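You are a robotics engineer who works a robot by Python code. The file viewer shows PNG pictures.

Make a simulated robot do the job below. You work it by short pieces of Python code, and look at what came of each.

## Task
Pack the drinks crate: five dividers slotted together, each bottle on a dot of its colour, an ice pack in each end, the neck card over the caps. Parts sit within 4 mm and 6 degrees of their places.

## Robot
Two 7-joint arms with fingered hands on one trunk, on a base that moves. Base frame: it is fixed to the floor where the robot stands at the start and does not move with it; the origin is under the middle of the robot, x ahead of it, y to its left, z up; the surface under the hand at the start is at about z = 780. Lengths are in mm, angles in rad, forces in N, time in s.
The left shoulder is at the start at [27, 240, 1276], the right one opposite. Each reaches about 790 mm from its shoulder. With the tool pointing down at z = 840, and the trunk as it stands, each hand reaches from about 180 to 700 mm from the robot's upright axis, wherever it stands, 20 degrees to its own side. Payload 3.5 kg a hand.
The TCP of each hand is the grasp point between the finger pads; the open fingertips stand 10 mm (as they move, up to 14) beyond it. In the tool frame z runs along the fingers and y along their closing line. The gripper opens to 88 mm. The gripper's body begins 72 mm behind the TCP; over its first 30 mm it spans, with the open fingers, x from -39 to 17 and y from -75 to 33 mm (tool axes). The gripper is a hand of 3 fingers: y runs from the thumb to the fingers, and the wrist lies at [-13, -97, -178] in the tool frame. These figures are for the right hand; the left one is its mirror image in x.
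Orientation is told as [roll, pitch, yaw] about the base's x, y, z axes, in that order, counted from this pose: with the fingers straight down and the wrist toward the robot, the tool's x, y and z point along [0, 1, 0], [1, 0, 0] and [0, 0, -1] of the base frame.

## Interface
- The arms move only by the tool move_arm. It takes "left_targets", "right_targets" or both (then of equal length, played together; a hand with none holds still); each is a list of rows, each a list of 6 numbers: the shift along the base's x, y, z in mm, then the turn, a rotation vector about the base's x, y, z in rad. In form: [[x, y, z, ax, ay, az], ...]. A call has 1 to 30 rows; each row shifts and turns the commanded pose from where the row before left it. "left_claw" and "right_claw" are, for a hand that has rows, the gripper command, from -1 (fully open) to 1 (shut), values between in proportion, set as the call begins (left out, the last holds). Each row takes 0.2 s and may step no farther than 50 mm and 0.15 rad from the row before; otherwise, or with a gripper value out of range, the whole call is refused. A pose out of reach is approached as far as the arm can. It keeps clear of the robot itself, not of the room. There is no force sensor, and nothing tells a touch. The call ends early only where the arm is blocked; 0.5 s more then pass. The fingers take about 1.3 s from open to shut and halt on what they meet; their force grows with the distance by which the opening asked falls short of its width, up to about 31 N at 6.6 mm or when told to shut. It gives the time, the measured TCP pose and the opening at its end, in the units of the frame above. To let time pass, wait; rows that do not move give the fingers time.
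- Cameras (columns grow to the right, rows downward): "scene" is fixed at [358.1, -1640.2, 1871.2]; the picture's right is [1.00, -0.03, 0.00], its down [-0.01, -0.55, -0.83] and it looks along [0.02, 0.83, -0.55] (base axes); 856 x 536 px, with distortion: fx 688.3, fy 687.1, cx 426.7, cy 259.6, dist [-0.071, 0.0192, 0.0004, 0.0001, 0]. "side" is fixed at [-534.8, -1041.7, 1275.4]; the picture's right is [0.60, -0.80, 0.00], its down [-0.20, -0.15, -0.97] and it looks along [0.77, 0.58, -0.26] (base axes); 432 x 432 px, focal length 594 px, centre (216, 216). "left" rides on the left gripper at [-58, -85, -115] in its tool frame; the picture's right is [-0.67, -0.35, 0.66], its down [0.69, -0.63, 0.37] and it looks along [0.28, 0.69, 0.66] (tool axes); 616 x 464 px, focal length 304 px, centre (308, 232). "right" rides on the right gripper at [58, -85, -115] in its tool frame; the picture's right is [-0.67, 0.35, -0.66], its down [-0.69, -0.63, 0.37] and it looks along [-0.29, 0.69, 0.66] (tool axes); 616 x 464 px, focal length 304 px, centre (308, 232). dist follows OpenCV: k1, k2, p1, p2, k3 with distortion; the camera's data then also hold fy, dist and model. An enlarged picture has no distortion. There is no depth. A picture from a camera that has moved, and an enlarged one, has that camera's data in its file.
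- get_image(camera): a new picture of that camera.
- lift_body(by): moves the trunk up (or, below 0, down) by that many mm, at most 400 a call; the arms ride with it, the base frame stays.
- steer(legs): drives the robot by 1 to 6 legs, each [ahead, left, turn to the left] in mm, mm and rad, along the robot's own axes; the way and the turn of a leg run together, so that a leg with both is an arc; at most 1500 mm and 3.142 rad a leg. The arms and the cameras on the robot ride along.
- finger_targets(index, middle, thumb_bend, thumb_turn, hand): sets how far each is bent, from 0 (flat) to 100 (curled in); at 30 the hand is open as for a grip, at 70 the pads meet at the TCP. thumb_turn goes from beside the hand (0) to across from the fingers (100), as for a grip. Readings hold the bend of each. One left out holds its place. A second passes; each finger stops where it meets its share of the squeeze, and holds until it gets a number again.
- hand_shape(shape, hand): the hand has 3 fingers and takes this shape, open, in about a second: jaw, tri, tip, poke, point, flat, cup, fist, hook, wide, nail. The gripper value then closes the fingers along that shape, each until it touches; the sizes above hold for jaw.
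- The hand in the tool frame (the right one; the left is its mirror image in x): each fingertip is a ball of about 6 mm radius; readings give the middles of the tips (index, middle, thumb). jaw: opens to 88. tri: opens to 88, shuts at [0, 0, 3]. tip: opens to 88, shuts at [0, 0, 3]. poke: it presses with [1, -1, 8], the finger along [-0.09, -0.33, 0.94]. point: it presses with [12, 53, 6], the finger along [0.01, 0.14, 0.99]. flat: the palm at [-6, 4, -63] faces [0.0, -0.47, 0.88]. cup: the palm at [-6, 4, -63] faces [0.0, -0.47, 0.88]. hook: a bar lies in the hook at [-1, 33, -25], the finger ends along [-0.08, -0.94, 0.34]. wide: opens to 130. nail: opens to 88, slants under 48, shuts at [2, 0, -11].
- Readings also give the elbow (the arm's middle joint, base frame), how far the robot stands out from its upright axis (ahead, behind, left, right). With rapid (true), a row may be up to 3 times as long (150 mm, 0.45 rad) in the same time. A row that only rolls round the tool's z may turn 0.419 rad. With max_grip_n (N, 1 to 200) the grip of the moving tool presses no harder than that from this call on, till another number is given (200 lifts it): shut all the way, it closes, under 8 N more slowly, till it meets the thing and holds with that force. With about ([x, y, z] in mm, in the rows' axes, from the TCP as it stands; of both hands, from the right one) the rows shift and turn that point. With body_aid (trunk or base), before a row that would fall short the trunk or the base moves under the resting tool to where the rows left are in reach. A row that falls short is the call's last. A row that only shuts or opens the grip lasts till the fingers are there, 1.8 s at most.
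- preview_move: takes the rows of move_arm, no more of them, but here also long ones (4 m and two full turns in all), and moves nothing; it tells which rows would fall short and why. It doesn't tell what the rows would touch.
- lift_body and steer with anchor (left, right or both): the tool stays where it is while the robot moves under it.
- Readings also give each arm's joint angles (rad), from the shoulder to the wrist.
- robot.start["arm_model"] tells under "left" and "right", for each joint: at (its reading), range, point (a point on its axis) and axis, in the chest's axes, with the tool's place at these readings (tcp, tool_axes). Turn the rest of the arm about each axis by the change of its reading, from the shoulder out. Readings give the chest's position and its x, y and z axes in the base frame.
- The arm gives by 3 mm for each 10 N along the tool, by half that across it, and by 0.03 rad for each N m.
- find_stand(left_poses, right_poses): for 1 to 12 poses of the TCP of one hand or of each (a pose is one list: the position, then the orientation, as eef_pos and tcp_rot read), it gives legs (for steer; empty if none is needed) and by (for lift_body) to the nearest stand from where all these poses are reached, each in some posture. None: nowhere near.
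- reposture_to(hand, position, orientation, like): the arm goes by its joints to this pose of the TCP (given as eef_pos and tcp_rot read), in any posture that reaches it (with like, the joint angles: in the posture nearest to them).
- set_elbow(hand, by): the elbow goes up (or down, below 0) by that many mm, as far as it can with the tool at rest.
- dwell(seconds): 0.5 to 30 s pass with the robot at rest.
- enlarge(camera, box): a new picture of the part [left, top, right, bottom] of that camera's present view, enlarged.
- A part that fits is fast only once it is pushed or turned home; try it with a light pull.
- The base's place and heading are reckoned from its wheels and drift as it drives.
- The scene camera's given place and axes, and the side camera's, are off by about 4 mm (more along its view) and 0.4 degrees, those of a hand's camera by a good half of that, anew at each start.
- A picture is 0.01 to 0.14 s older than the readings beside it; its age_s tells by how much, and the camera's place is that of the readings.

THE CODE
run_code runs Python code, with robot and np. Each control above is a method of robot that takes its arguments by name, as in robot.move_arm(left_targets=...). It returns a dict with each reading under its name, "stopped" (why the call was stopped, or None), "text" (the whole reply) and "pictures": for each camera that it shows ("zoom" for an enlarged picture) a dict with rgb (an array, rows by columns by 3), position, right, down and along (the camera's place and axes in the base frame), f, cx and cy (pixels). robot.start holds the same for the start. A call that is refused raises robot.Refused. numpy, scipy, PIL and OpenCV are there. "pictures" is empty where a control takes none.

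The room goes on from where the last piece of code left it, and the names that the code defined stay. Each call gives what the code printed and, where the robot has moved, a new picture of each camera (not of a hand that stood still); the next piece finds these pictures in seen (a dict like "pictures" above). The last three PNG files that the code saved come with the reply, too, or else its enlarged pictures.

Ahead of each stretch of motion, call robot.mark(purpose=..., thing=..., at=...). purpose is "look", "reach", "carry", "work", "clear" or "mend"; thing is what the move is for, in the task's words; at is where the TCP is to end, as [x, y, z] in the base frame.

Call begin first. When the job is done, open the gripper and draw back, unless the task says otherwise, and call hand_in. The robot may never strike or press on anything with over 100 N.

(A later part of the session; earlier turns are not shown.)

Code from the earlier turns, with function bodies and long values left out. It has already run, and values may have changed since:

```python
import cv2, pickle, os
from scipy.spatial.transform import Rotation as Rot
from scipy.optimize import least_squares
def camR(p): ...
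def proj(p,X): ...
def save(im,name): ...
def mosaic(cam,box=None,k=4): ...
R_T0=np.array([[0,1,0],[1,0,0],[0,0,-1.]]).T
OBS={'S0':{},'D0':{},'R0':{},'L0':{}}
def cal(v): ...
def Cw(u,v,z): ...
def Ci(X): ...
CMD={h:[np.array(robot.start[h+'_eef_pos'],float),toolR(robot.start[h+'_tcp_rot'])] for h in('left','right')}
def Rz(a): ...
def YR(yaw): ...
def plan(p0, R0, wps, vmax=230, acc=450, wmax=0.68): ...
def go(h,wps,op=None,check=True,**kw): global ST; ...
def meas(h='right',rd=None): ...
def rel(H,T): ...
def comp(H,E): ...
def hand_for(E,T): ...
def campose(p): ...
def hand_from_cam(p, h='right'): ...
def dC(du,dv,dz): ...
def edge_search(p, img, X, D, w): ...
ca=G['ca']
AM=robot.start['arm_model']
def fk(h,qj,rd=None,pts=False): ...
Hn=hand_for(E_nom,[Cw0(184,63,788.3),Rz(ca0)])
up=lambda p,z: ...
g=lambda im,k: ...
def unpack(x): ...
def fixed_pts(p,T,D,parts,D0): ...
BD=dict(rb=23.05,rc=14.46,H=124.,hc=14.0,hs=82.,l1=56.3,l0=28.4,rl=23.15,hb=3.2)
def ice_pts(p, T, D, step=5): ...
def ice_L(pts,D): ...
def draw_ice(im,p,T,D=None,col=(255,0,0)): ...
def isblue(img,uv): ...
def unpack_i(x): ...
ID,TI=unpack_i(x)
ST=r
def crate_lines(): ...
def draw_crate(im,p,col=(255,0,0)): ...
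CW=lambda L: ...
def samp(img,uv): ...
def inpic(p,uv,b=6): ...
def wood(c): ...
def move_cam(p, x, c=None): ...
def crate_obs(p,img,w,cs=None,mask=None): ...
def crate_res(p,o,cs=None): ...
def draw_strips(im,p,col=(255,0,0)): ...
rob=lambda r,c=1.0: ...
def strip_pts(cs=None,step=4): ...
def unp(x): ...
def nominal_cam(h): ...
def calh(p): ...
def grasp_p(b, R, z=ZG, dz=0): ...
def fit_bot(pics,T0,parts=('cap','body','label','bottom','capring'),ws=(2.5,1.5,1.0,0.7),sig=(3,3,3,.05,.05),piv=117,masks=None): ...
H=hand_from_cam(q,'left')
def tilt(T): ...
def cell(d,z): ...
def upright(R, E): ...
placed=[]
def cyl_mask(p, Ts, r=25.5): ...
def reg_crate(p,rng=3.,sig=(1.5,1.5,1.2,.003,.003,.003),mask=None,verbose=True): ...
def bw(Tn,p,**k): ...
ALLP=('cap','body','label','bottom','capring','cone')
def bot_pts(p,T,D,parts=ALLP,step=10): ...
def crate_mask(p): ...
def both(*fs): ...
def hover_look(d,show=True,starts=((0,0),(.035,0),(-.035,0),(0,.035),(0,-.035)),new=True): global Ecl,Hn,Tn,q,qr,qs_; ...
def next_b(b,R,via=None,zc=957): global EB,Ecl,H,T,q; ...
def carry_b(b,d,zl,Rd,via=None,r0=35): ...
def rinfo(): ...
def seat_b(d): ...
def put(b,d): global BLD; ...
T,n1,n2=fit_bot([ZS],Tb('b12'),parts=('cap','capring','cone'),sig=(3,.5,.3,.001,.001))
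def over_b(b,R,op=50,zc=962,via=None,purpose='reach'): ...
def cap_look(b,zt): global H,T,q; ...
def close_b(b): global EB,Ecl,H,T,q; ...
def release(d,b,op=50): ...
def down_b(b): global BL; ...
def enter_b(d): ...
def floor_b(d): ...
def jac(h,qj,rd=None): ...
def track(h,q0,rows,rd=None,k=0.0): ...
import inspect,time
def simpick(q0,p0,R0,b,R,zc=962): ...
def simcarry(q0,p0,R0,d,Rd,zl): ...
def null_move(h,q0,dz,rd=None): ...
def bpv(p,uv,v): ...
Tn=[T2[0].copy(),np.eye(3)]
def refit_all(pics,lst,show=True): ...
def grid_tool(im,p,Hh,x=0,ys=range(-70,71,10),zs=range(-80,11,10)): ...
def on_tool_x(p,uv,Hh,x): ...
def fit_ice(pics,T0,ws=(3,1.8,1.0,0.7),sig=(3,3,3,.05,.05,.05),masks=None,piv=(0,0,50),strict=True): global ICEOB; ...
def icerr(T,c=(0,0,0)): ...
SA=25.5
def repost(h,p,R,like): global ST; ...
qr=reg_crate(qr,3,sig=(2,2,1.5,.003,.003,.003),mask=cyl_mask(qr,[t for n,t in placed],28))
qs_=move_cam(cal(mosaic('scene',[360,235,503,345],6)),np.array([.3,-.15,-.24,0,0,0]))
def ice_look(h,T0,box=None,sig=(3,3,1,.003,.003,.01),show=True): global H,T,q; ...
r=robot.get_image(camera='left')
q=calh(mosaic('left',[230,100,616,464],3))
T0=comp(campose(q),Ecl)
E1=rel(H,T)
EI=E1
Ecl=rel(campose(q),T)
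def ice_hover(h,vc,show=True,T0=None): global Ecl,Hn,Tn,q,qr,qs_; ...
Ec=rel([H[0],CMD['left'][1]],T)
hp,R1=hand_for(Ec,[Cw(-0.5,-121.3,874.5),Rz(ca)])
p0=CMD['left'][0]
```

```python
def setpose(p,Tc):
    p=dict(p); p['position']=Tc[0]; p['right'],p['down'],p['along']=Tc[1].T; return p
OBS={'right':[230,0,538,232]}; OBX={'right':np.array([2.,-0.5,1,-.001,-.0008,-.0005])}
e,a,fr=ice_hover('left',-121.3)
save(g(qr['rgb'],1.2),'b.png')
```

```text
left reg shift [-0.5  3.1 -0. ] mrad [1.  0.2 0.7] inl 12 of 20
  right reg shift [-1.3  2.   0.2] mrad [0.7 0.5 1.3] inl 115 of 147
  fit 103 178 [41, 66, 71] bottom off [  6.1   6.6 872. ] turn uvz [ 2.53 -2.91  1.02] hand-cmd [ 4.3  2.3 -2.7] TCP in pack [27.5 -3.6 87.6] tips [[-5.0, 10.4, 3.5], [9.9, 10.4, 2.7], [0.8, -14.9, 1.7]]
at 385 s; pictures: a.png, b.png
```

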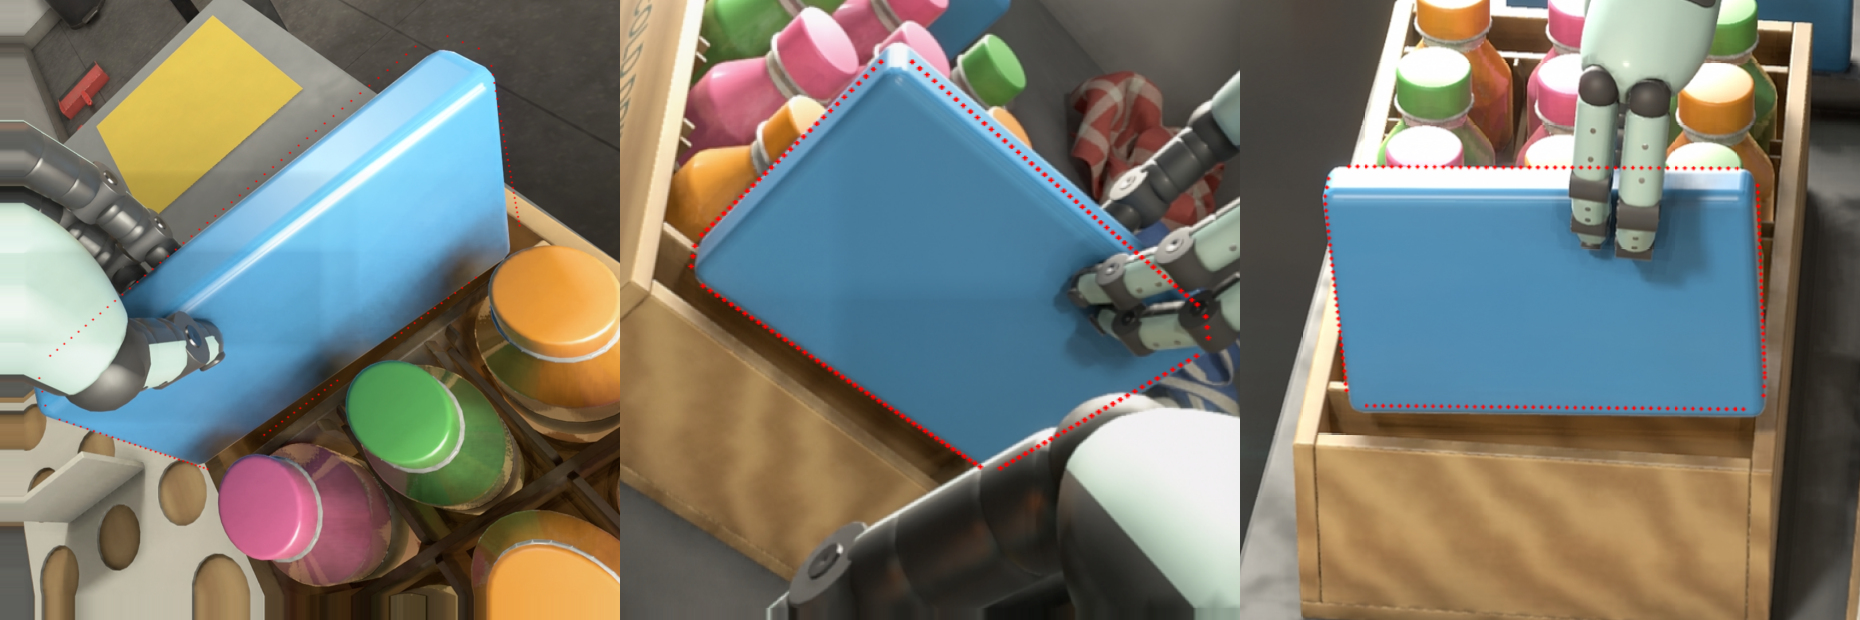

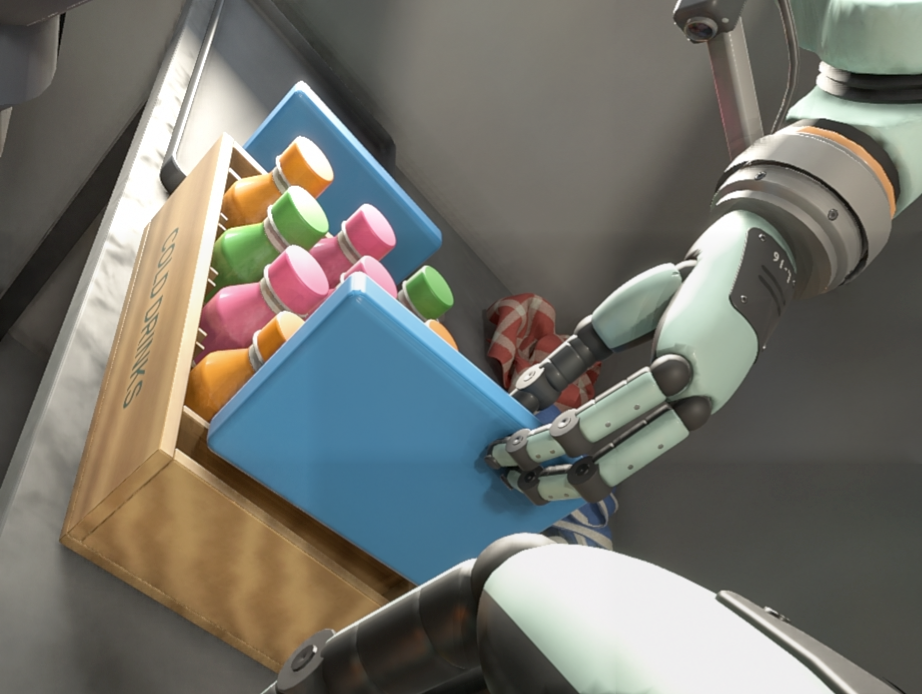

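```python
def icemask(p,Tt,m=4):
    def f(X):
        t=np.linspace(0,1,120)[None,:,None]**2*0.7; c=p['position']; Y=(X[:,None]+(c-X)[:,None]*t*min(1,400/np.linalg.norm(c-Tt[0]))-Tt[0])@Tt[1]
        return ((np.abs(Y[...,0])<75+m)&(np.abs(Y[...,1])<10+m)&(Y[...,2]>-m)&(Y[...,2]<100+m)).any(1)
    return f
def reg_bots(p,mask=None,ws=(4,2.5,1.5,1,.7),sig=(3,3,2,.004,.004,.004),parts=None,verbose=True):
    img=cv2.GaussianBlur(p['rgb'].astype(np.float32),(0,0),0.8); bots=[t for n,t in placed]; x=np.zeros(6); XS=[];DS=[]
    for i,T in enumerate(bots):
        L,Dd,K=bot_pts(p,T,BD,parts or ALLP,6); X=T[0]+L@T[1].T
        ok=((X-p['position'])@camR(p)[2]>30)&inpic(p,proj(p,X),15)&(X[:,2]>866)&~cyl_mask(p,bots[:i]+bots[i+1:],23.5)(X)
        if mask is not None: ok&=~mask(X)
        XS.append(X[ok]); DS.append((Dd@T[1].T)[ok])
    X=np.vstack(XS); Dd=np.vstack(DS); mm=np.median(np.linalg.norm(X-p['position'],axis=1))/p['f']
    for w in ws:
        uv,n,ok=edge_search(move_cam(p,x),img,X,Dd,max(2.5,w/mm))
        res=lambda x:((proj(move_cam(p,x),X[ok])-uv[ok])*n[ok]).sum(1)*mm/0.3
        x=least_squares(lambda x:np.r_[0.5*rob(res(x),max(1,w)),x/np.array(sig)],x,x_scale=[1,1,1,.003,.003,.003]).x
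    if verbose: print(' ',p['cam'],'reg on bottles',x[:3].round(1),(1000*x[3:]).round(1),(np.abs(res(x))<1.5).sum(),'of',ok.sum())
    return move_cam(p,x)
def own_ice(q,T0):
    res=[]
    for a in (0,-.04,.04,-.08,.08):
        Rr=Rot.from_rotvec(T0[1][:,1]*a).as_matrix(); c=T0[0]+T0[1]@[SA,0,86]
        res.append(fit_ice([q],[c+Rr@(T0[0]-c),Rr@T0[1]],ws=(4,2.5,1.5,1,.7),sig=(1.5,1.5,1.5,.05,.08,.05),piv=(SA,0,86),masks=[cyl_mask(q,[t for n,t in placed],23.5)]))
    return max(res,key=lambda r:r[1])
def ice_hover(h,vc,show=True):
    global q,qr,qs_,Tn,Ecl,Hn
    oth='right' if h=='left' else 'left'; bots=[t for n,t in placed]
    q=calh(mosaic(h,[154,100,616,464] if h=='left' else [0,100,462,464],3)); T0,n1,n2,_=own_ice(q,comp(campose(q),Ecl)); Ecl=rel(campose(q),T0); print('  own',n1,n2,icerr(T0,(0,vc,0)))
    q=reg_bots(q,mask=icemask(q,T0)); T0=comp(campose(q),Ecl); print('  own+reg',icerr(T0,(0,vc,0))); pics=[q]
    if OBS.get(oth):
        qr=move_cam(calh(mosaic(oth,OBS[oth],3)),OBX[oth]); qr=reg_crate(qr,3,sig=(2,2,1.5,.003,.003,.003),mask=both(cyl_mask(qr,bots,25),icemask(qr,T0))); pics.append(qr)
    qs_=move_cam(cal(mosaic('scene',[360,235,503,380],6)),np.array([.3,-.15,-.24,0,0,0])); pics.append(qs_)
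    mk=[both(cyl_mask(p,bots,23.5),crate_mask(p)) for p in pics]
    Tn,n1,n2,nn=fit_ice(pics,T0,ws=(2.5,1.5,1,.7),masks=mk,piv=(SA,0,88)); Hn=hand_from_cam(q,h)
    e,a=icerr(Tn,(0,vc,0)); print('  fit',n1,n2,nn,'bottom off',e,'turn uvz',a,'hand-cmd',(Hn[0]-CMD[h][0]).round(1),'TCP in pack',rel(Tn,Hn)[0].round(1),'lean',np.degrees(np.arcsin((Tn[1].T@Hn[1][:,2])[:2])).round(1),'tips',ST[h+'_fingertips'])
    if show:
        ims=[]
        for p,k in zip(pics,mk):
            im=g(p['rgb'],1.2).copy(); L,_,_=ice_L(ice_pts(p,Tn,ID,3),ID); X=Tn[0]+L@Tn[1].T
            for u in proj(p,X[~k(X)]): cv2.circle(im,(int(u[0]*16),int(u[1]*16)),20,(255,0,0),-1,cv2.LINE_AA,4)
            c=proj(p,Tn[0]+40*Tn[1][:,2]); s=int(110*p['f']/np.linalg.norm(Tn[0]+50*Tn[1][:,2]-p['position']))
            ims.append(cv2.resize(cv2.getRectSubPix(im,(2*s,2*s),(float(c[0]),float(c[1]))),(620,620),interpolation=cv2.INTER_AREA))
        save(np.hstack(ims),'a.png')
    return e,a,n1/n2
e,a,fr=ice_hover('left',-121.3)
```

```text
own 90 92 (array([ 11.3,   0.6, 871.2]), array([ 0.46, -4.62, -0.64]))
code109:11: RuntimeWarning: invalid value encountered in arccos
  b=np.degrees(np.arccos(D['rb']/rho))-8
code109:6: RuntimeWarning: invalid value encountered in arccos
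  b=np.arccos(r/rho)
Traceback (most recent call last):
  File "code127", line 4, in bot_pts
    L,Dd,K=_bp1(p,T,D,parts,step); c=T[1].T@(p['position']-T[0]); keep=np.ones(len(L),bool)
           ~~~~^^^^^^^^^^^^^^^^^^
  File "code126", line 5, in bot_pts
    L,Dd,K=_bp0(p,T,D,parts,step)
           ~~~~^^^^^^^^^^^^^^^^^^
  File "code109", line 13, in bot_pts
    if 'label' in parts: ring(D['rl'],D['l1'],-b,b,'l1'); ring(D['rl'],D['l0'],-b,b,'l0')
                         ~~~~^^^^^^^^^^^^^^^^^^^^^^^^^^^
  File "code109", line 10, in ring
    for a in az+np.radians(np.arange(a0,a1+1,step)): L.append([r*np.cos(a),r*np.sin(a),z]); Dd.append([-np.sin(a),np.cos(a),0]); K.append(k)
                           ~~~~~~~~~^^^^^^^^^^^^^^
ValueError: arange: cannot compute length
at 385 s; pictures: 2550_zoom.png, 2551_zoom.png, 2552_zoom.png
```

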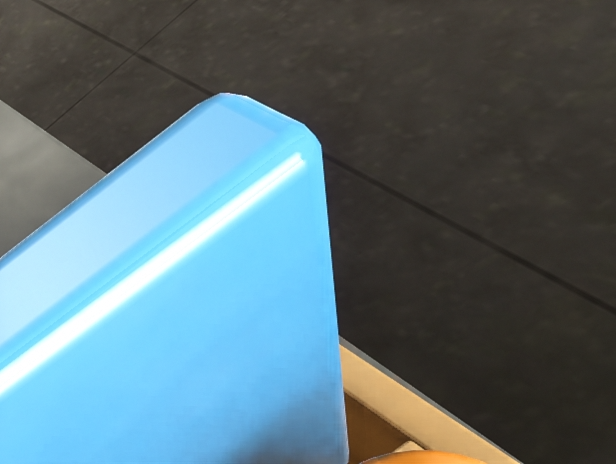

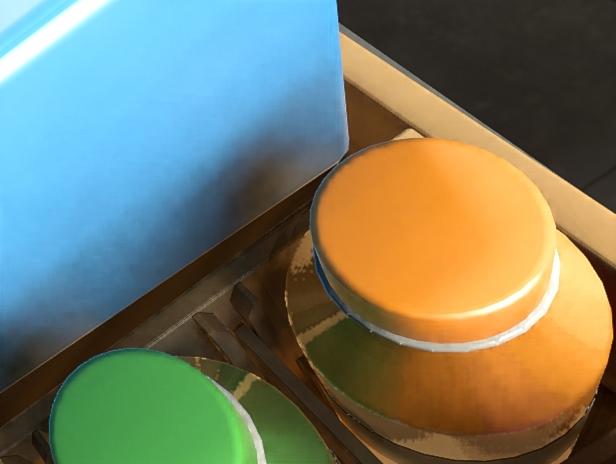

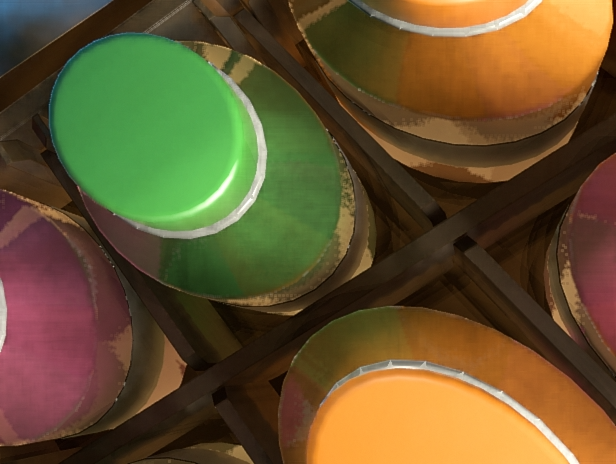

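```python
src=inspect.getsource(reg_bots).replace("        L,Dd,K=bot_pts(p,T,BD,parts or ALLP,6); X","        if np.hypot(*(p['position']-T[0])[:2])<30: continue\n        L,Dd,K=bot_pts(p,T,BD,parts or ALLP,6); X")
exec(src)
e,a,fr=ice_hover('left',-121.3)
```

```text
own 90 92 (array([ 11.3,   0.6, 871.2]), array([ 0.46, -4.58, -0.7 ]))
  left reg on bottles [-2.9  1.2  1.7] [-1.1  2.9 -0.2] 219 of 219
  own+reg (array([  7.7,   1.2, 873. ]), array([ 0.38, -4.42, -0.71]))
  right reg shift [-1.1  2.3  0.1] mrad [0.  0.2 1.4] inl 112 of 143
  fit 169 224 [92, 39, 93] bottom off [  7.6   1.1 873. ] turn uvz [ 0.25 -4.32 -0.79] hand-cmd [ 1.4  0.1 -0.8] TCP in pack [25.7 -3.3 87.8] lean [-10.4  -1.1] tips [[-5.0, 10.4, 3.5], [9.9, 10.4, 2.7], [0.8, -14.9, 1.7]]
at 385 s; pictures: a.png
```

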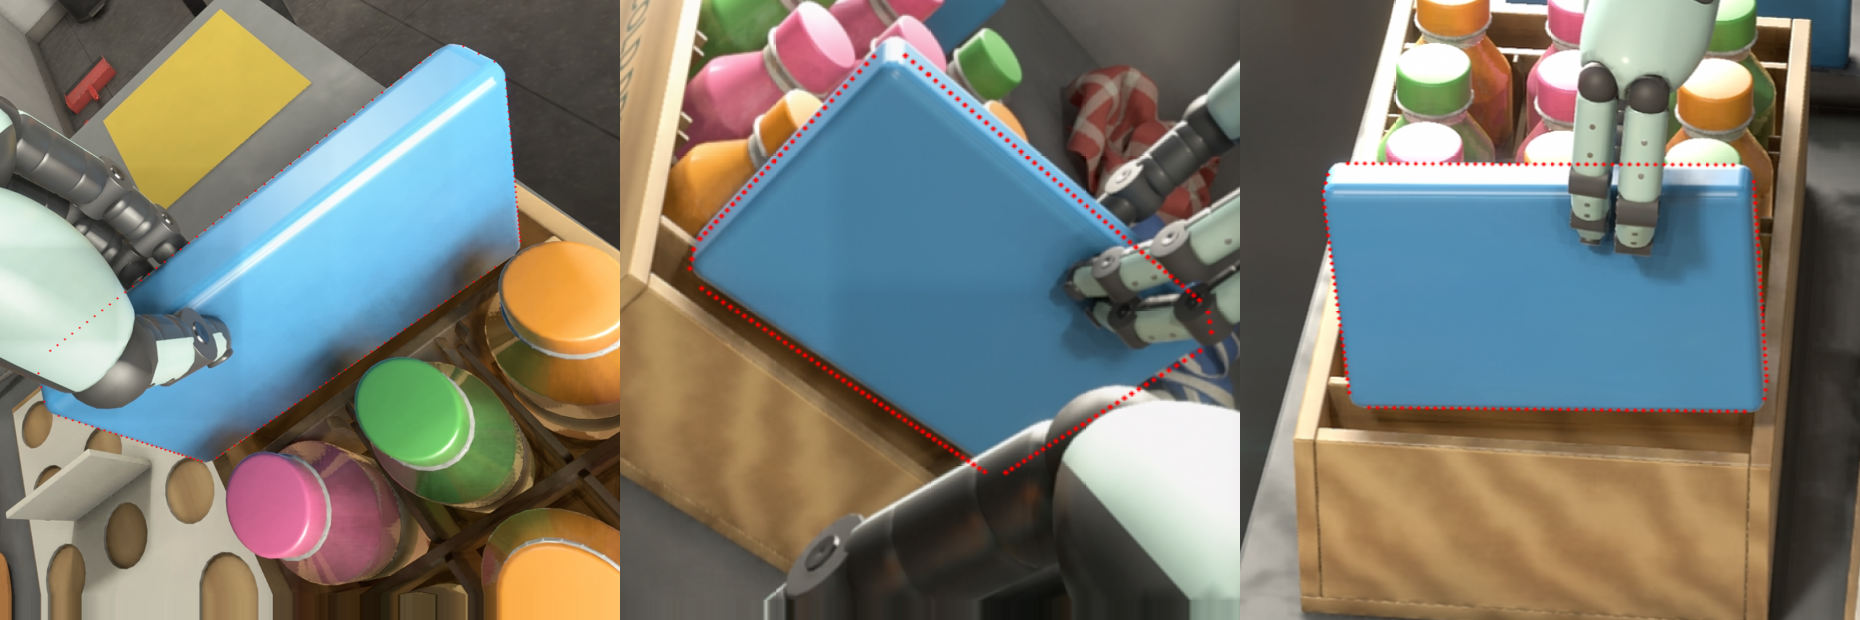

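```python
def iw(h,Tn,u,v,z,tv=0,**k):
    E_=rel(CMD[h],Tn); p,R=hand_for(E_,[Cw(u,v,z),Rz(ca)@Rot.from_rotvec([0,np.radians(tv),0]).as_matrix()]); return dict(p=p,R=R,**k)
go('left',[iw('left',Tn,-0.6,-121.3,871.5,0.5,v=60,r=1.5),iw('left',Tn,-1.0,-121.3,848,0.8,v=45)],acc=250)
e,a,fr=ice_hover('left',-121.3)
```

```text
Traceback (most recent call last):
  File "code183", line 3, in <module>
    go('left',[iw('left',Tn,-0.6,-121.3,871.5,0.5,v=60,r=1.5),iw('left',Tn,-1.0,-121.3,848,0.8,v=45)],acc=250)
               ~~^^^^^^^^^^^^^^^^^^^^^^^^^^^^^^^^^^^^^^^^^^^^
TypeError: iw() got multiple values for argument 'v'
at 385 s; pictures: none, as the robot has not moved
```

```python
def iw(h,Tn,uu,vv,z,tv=0,**k):
    E_=rel(CMD[h],Tn); p,R=hand_for(E_,[Cw(uu,vv,z),Rz(ca)@Rot.from_rotvec([0,np.radians(tv),0]).as_matrix()]); return dict(p=p,R=R,**k)
w=[iw('left',Tn,-0.6,-121.3,871.5,0.5,v=60,r=1.5),iw('left',Tn,-1.0,-121.3,848,0.8,v=45)]; print([Ci(x['p']).round(1) for x in w],Ci(CMD['left'][0]).round(1))
go('left',w,acc=250)
e,a,fr=ice_hover('left',-121.3)
```

```text
[array([  24.5, -124.9,  960. ]), array([  24.6, -124.9,  936.4])] [  25.2 -124.5  963.3]
left t 386.7 stopped None pos [ 398.9 -444.   936.2] crate [  27.08 -124.74  936.2 ] err [ 2.49 -0.15 -0.18] rot err mrad [-2.31  1.77  3.59] open 11.9
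  own 63 63 (array([  1.8,  -0.8, 847.6]), array([-0.  , -0.06,  0.21]))
  left reg on bottles [-0.7  0.4  1.9] [-0.1  2.9 -0.9] 219 of 220
  own+reg (array([  0.3,  -0.6, 849.5]), array([-0.03,  0.11,  0.15]))
  right reg shift [-1.   0.9 -0.3] mrad [-0.3  0.4  1.2] inl 96 of 102
  fit 121 168 [63, 47, 58] bottom off [  0.2  -0.8 849.7] turn uvz [-0.26  0.21  0.14] hand-cmd [ 1.6 -0.4  0.8] TCP in pack [25.7 -3.4 87.6] lean [-11.3  -0.7] tips [[-5.0, 10.4, 3.5], [8.5, 11.1, 3.1], [-0.7, -15.3, 1.6]]
at 387 s; pictures: scene, left, side, a.png
```

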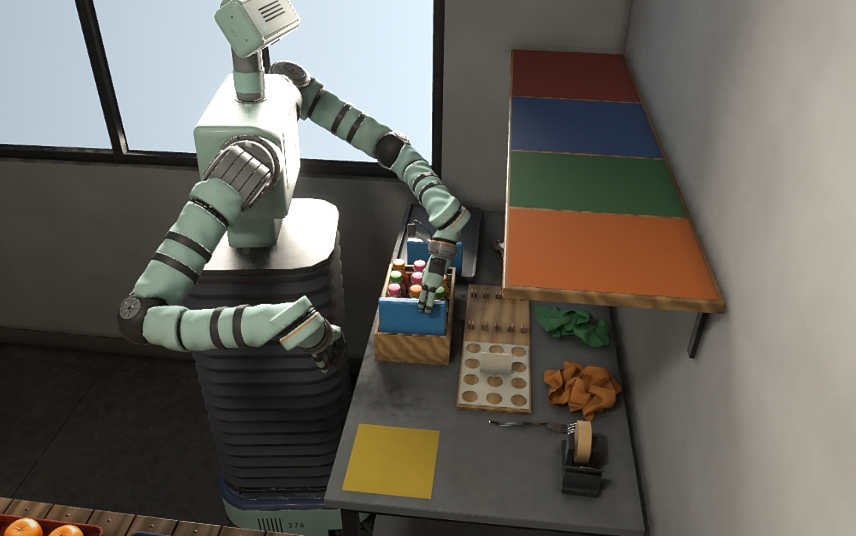

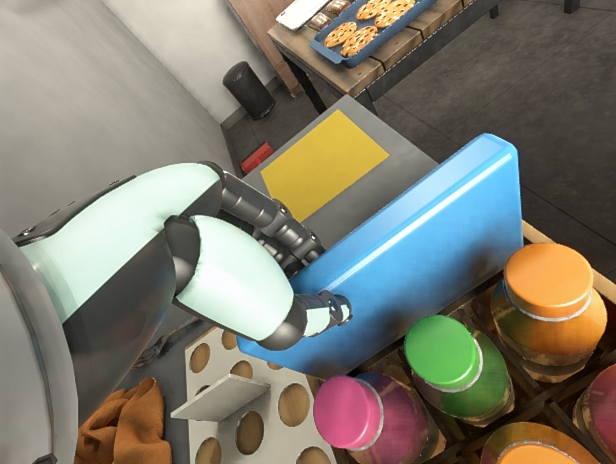

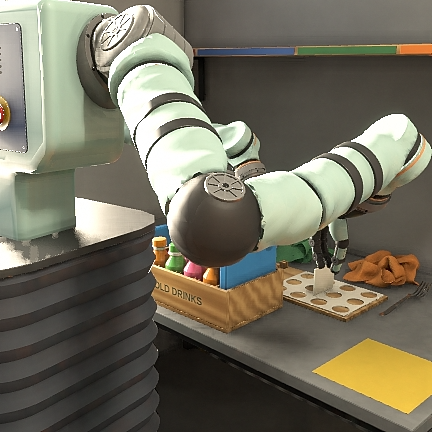

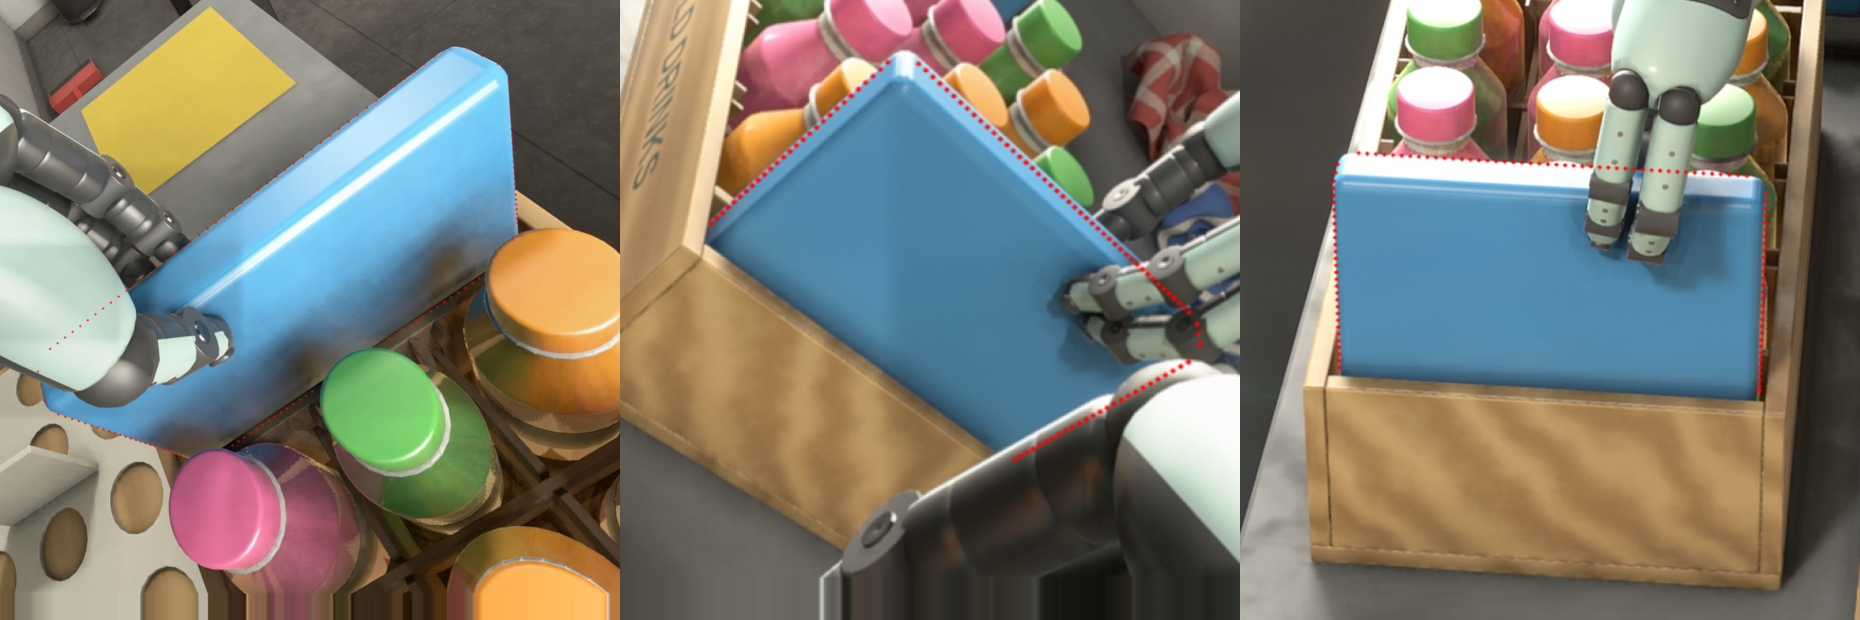

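```python
w=[iw('left',Tn,-1.2,-121.3,835,0.2,v=60,r=4),iw('left',Tn,-1.0,-121.3,793.5,-0.3,v=70)]
go('left',w,acc=250)
e,a,fr=ice_hover('left',-121.3)
```

```text
left t 388.5 stopped None pos [ 394.8 -442.9  880.8] crate [  22.88 -124.12  880.8 ] err [0.3  0.38 0.42] rot err mrad [0.22 2.35 3.18] open 12.0
  own 31 31 (array([  0.3,  -0.1, 793.5]), array([ 0.14, -0.65,  0.4 ]))
  left reg on bottles [-1.6  0.3 -0.2] [ 0.1  3.  -1.2] 203 of 206
  own+reg (array([ -2. ,  -0.1, 793.3]), array([ 0.13, -0.48,  0.34]))
  right reg shift [-1.   0.9 -0.3] mrad [-0.3  0.9  1.1] inl 88 of 93
  fit 60 97 [32, 34, 31] bottom off [ -1.9   1.4 794.1] turn uvz [ 0.61 -0.92  0.76] hand-cmd [ 0.1 -0.4  0.7] TCP in pack [26.  -4.4 86.6] lean [-11.9  -1.3] tips [[-5.0, 10.4, 3.5], [8.5, 11.1, 3.1], [-0.7, -15.3, 1.6]]
at 388 s; pictures: scene, left, side, a.png
```

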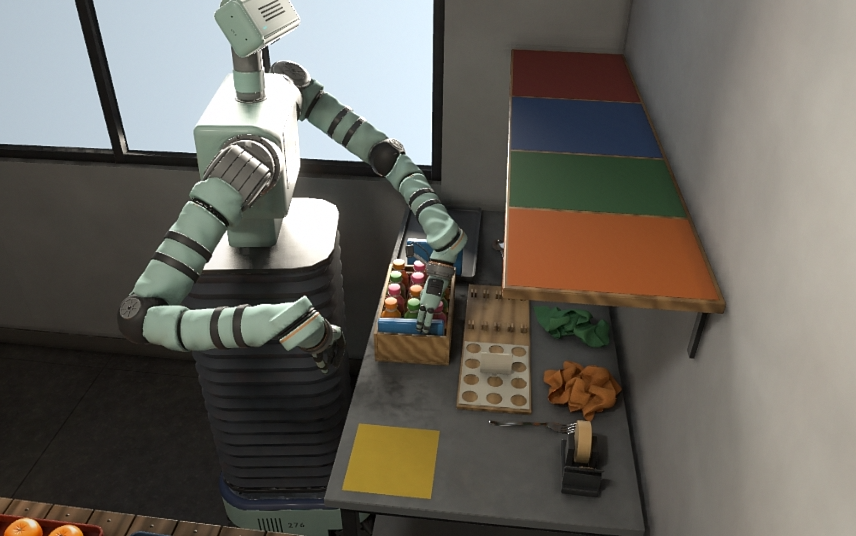

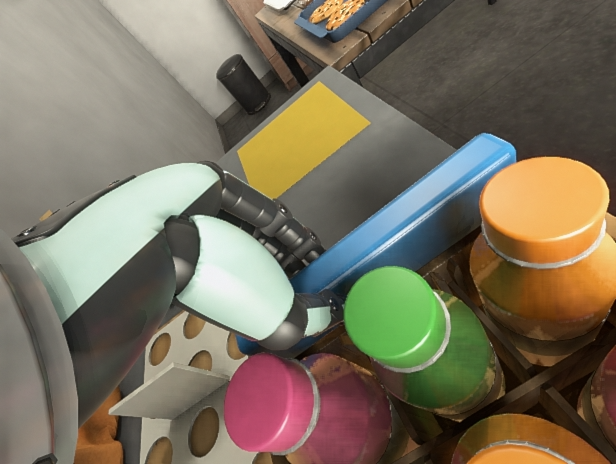

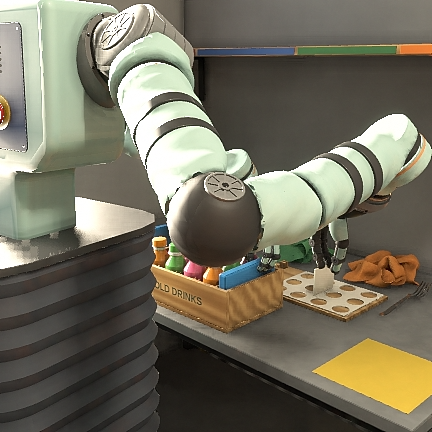

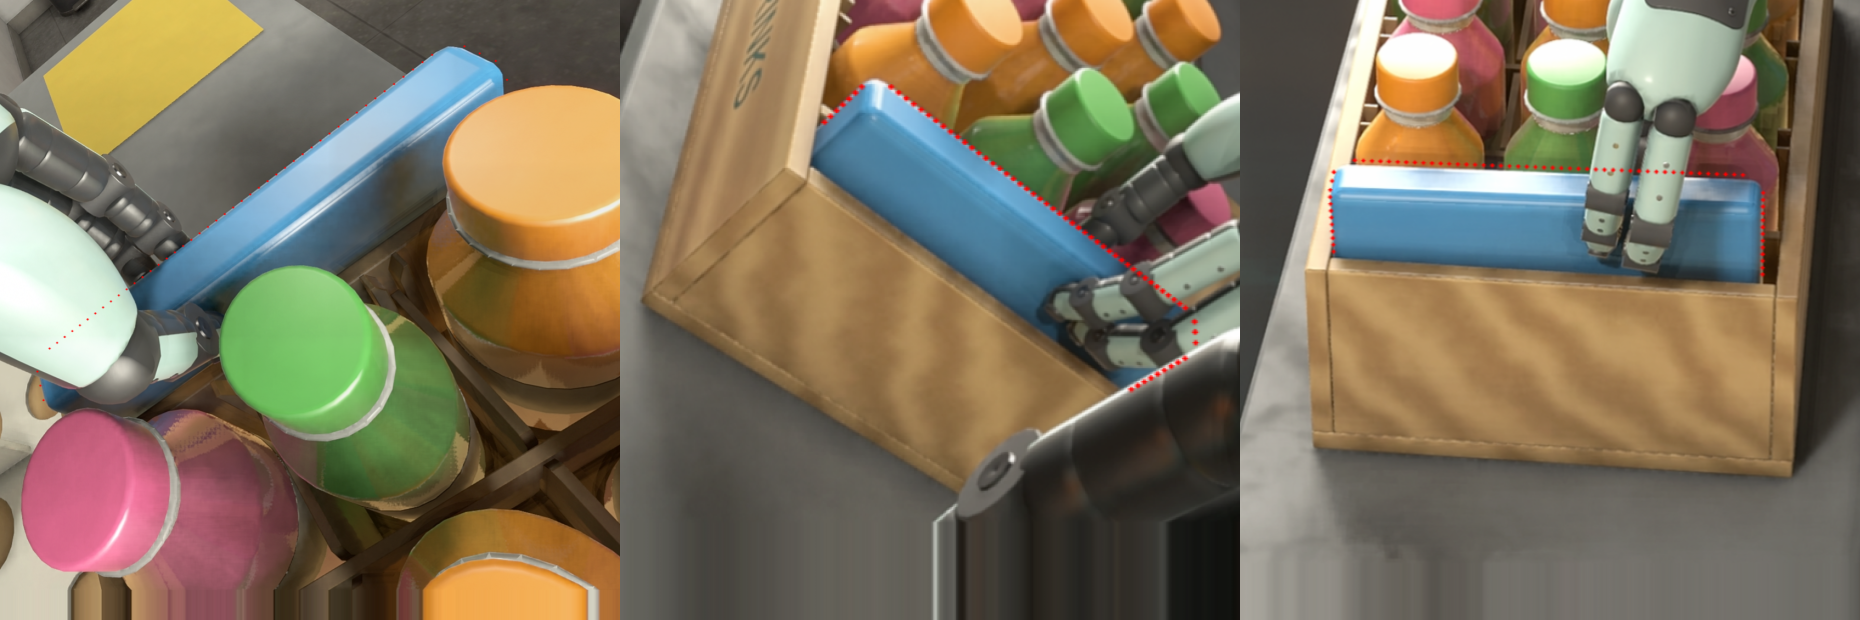

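```python
p0=CMD['left'][0]
go('left',[dict(p=p0+dC(1.3,0,-2),v=20,r=0.7),dict(p=p0+dC(1.3,0,-4.3),v=20)],acc=150)
e,a,fr=ice_hover('left',-121.3)
```

```text
left t 389.2 stopped None pos [ 394.8 -443.1  877.5] crate [  22.9  -124.31  877.5 ] err [-0.99  0.33  1.42] rot err mrad [-1.76  2.6   1.17] open 12.0
  own 31 31 (array([  0.3,   0.3, 789.7]), array([0.12, 0.58, 0.49]))
  left reg on bottles [-2.5 -0.2  0.4] [ 1.5  3.9 -1.2] 200 of 201
  own+reg (array([ -3.1,  -0. , 790. ]), array([0.18, 0.82, 0.42]))
  right reg shift [-1.2  1.1 -0.5] mrad [ 0.   1.  -0.1] inl 89 of 101
  fit 63 99 [31, 34, 34] bottom off [ -2.6   1.4 790.7] turn uvz [0.72 0.06 1.08] hand-cmd [-0.1 -0.2  1.2] TCP in pack [26.3 -4.3 86.6] lean [-11.   -1.4] tips [[-5.0, 10.4, 3.5], [8.5, 11.1, 3.1], [-0.7, -15.3, 1.6]]
at 389 s; pictures: scene, left, side, a.png
```

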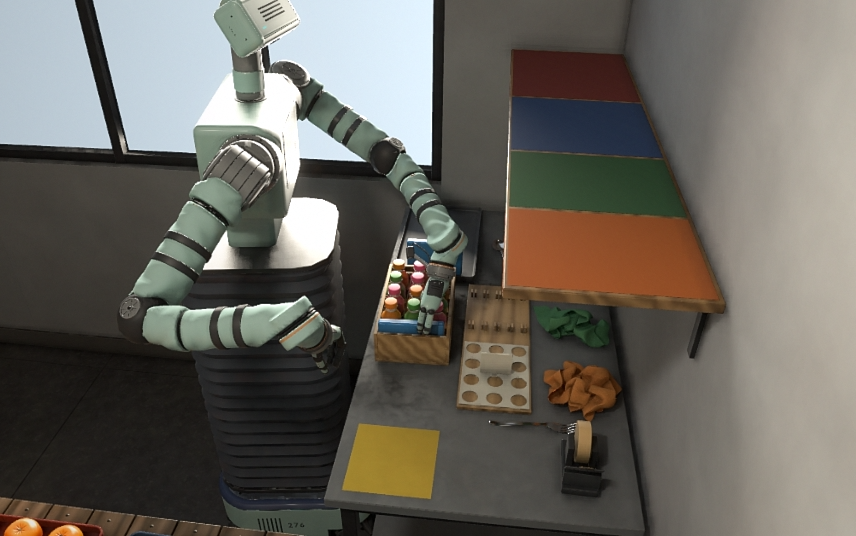

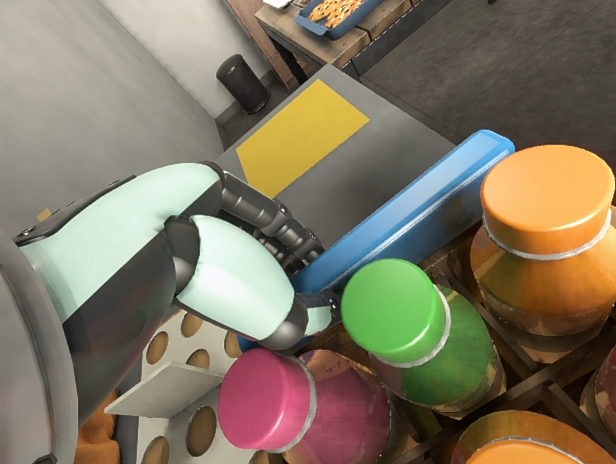

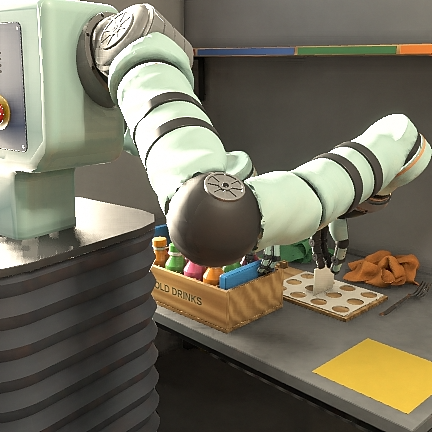

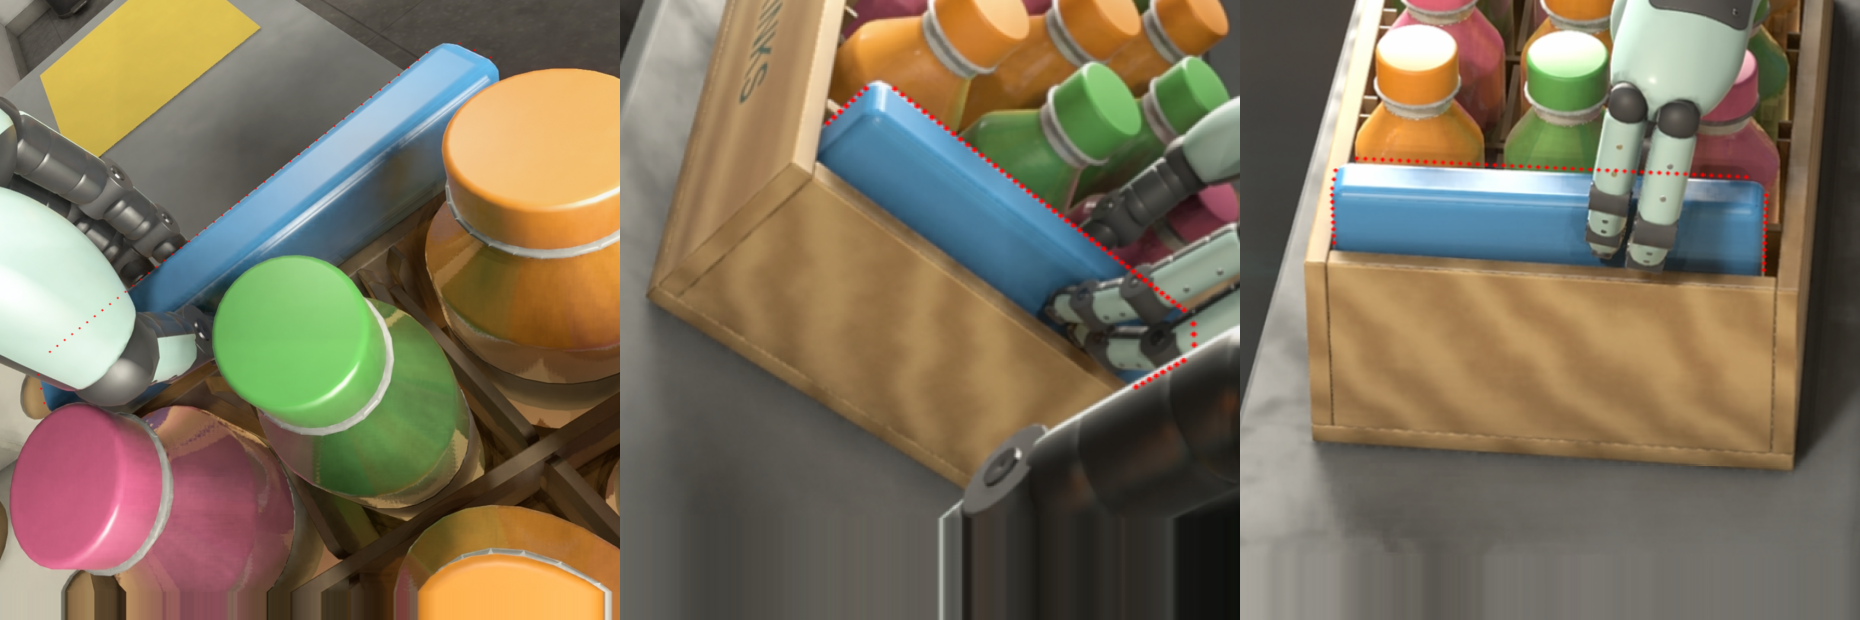

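```python
p0,R0=CMD['left']; R1=Rot.from_rotvec(dC(0,1,0)*np.radians(-3.5)).as_matrix()@R0
go('left',[dict(p=p0+dC(2.6,0,0.3),R=R1,v=40)],acc=200)
e,a,fr=ice_hover('left',-121.3)
```

```text
left t 390.5 stopped None pos [ 397.8 -443.8  878.6] crate [  25.96 -124.67  878.6 ] err [-0.57 -0.07  2.22] rot err mrad [ 0.42  0.4  -2.96] open 12.0
  own 31 31 (array([  4.1,   0.3, 789.3]), array([0.35, 0.02, 0.85]))
  left reg on bottles [-2.4  0.2  0.6] [-0.5  5.6  0.7] 196 of 197
  own+reg (array([  0.6,  -0. , 790. ]), array([0.29, 0.34, 0.89]))
  right reg shift [-1.1  1.3 -0.3] mrad [-0.4  0.8  0.8] inl 90 of 100
  fit 63 100 [31, 34, 35] bottom off [  0.6   3.7 790.7] turn uvz [2.23 0.01 1.17] hand-cmd [ 0.1 -0.3  0.9] TCP in pack [25.9 -4.3 86.8] lean [-7.5 -2.8] tips [[-4.3, 10.6, 3.1], [10.2, 11.5, 3.2], [-0.7, -15.3, 1.6]]
at 390 s; pictures: scene, left, side, a.png
```

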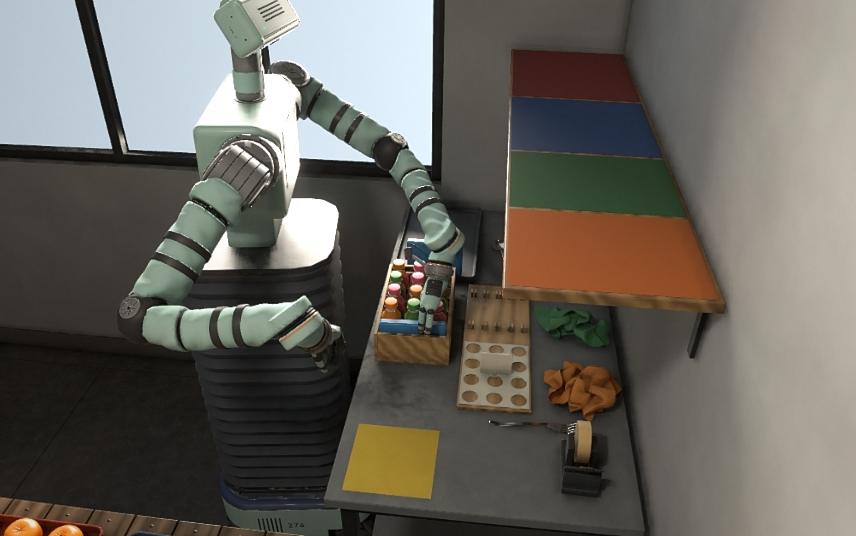

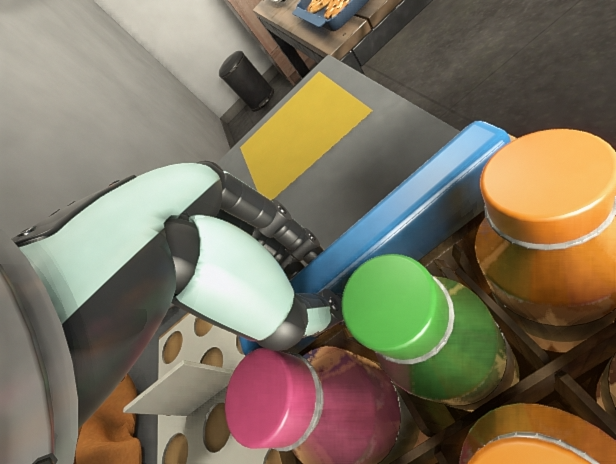

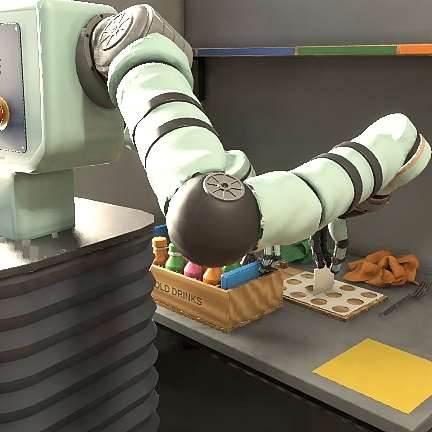

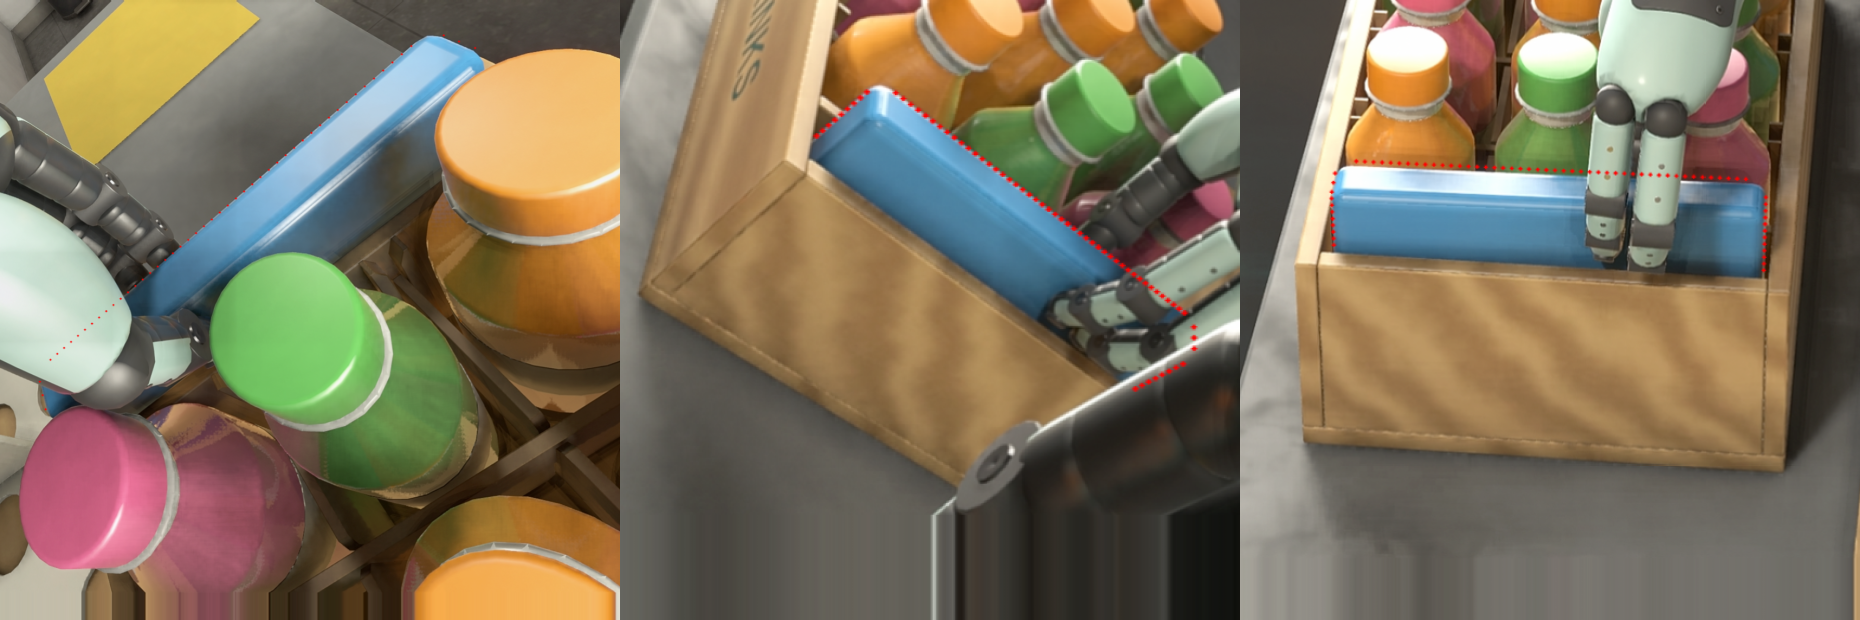

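```python
RB=YR(-0.147+np.pi/2); SB=24.5
gpB=TI[1][0]+TI[1][1]@[SB,0,88.5]
pR,RR=CMD['right']; print(pR,Rot.from_matrix(RR@R_T0.T).as_euler('xyz'),ST['right_eef_pos'])
def show(n,h,Q): print(n,Q[-1].round(2),'elbow',fk(h,Q[-1],pts=True)[2][3].round(0),'min|j6|',np.abs(Q[:,5]).min().round(2),'range use',(np.minimum(Q-np.array(AM[h]['range'])[:,0],np.array(AM[h]['range'])[:,1]-Q).min(0)).round(2))
Q=track('right',ST['right_joint angles'],plan(pR,RR,[dict(p=up(gpB,975),R=RB),dict(p=gpB)])); show('B','right',Q)
hp=Cw(SB,121.3,878); Q=track('right',Q[-1],plan(gpB,RB,[dict(p=up(gpB,975)),dict(p=up(hp,975),R=YR(ca+np.pi/2)),dict(p=hp)])); show('pocket','right',Q)
cp=np.array([558.6,-506,838]); RC=YR(-0.139+np.pi/2)
Q=track('right',Q[-1],plan(hp,YR(ca+np.pi/2),[dict(p=up(hp,960)),dict(p=up(cp,950),R=RC),dict(p=cp)])); show('card','right',Q)
Q=track('right',Q[-1],plan(cp,RC,[dict(p=up(cp,975)),dict(p=Cw(0,0,975),R=YR(ca+np.pi/2)),dict(p=Cw(0,0,926))])); show('card on','right',Q)
p0,R0=CMD['left']
for pk,yw in ((Cw(-120,370,985),-1.3),(Cw(-100,340,985),-1.4)):
    Q=track('left',ST['left_joint angles'],plan(p0,R0,[dict(p=up(p0,965)),dict(p=pk,R=YR(yw))])); show('left park '+str(pk.round(0)),'left',Q)
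    cam=setpose(calh(mosaic('left',[0,0,616,464],1)),comp([pk,YR(yw)],rel(meas('left'),campose(q)))); print(proj(cam,np.array([Cw(-75,121,965),Cw(75,121,965),Cw(-75,121,865),Cw(75,121,865),Cw(-75,-100,915),Cw(75,-100,915)])).round(0).tolist())
```

```text
[ 214.6 -688.5  984.2] [0.   0.   1.11] [211.8, -684.8, 986.1]
B [ 0.78 -0.12 -0.69  1.04  1.13 -1.28 -0.26] elbow [ 264. -403. 1066.] min|j6| 1.28 range use [0.51 0.28 1.88 0.1  0.61 1.01 2.42]
pocket [ 0.52  0.12 -0.65  1.53  1.23 -1.53 -0.19] elbow [ 220. -492. 1019.] min|j6| 1.31 range use [1.67 0.28 1.88 0.82 1.49 1.13 2.77]
card [ 0.69  0.44 -0.18  0.8   1.67 -1.66 -1.03] elbow [ 273. -584. 1081.] min|j6| 1.56 range use [1.68 0.53 1.92 0.77 1.   0.98 1.98]
card on [ 0.34  0.4  -0.5   1.97  1.5  -1.77 -0.07] elbow [ 178. -586. 1015.] min|j6| 1.69 range use [1.49 0.8  2.07 0.48 0.95 0.94 2.02]
left park [309.  64. 985.] [ 1.06  1.82 -1.67  2.24  2.35 -0.56 -1.14] elbow [ 107.  282. 1348.] min|j6| 0.51 range use [1.55 0.38 0.84 0.21 0.51 1.97 1.86]
[[277.0, 80.0], [197.0, 156.0], [334.0, 135.0], [256.0, 190.0], [297.0, 21.0], [237.0, 84.0]]
left park [326.  32. 985.] [ 1.06  1.7  -1.59  2.22  2.25 -0.62 -1.  ] elbow [ 138.  280. 1331.] min|j6| 0.58 range use [1.56 0.38 0.91 0.26 0.61 1.97 2.  ]
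[[276.0, 100.0], [191.0, 184.0], [336.0, 154.0], [255.0, 217.0], [287.0, 43.0], [227.0, 109.0]]
at 390 s; pictures: 2655_zoom.png, 2656_zoom.png, 2657_zoom.png
```

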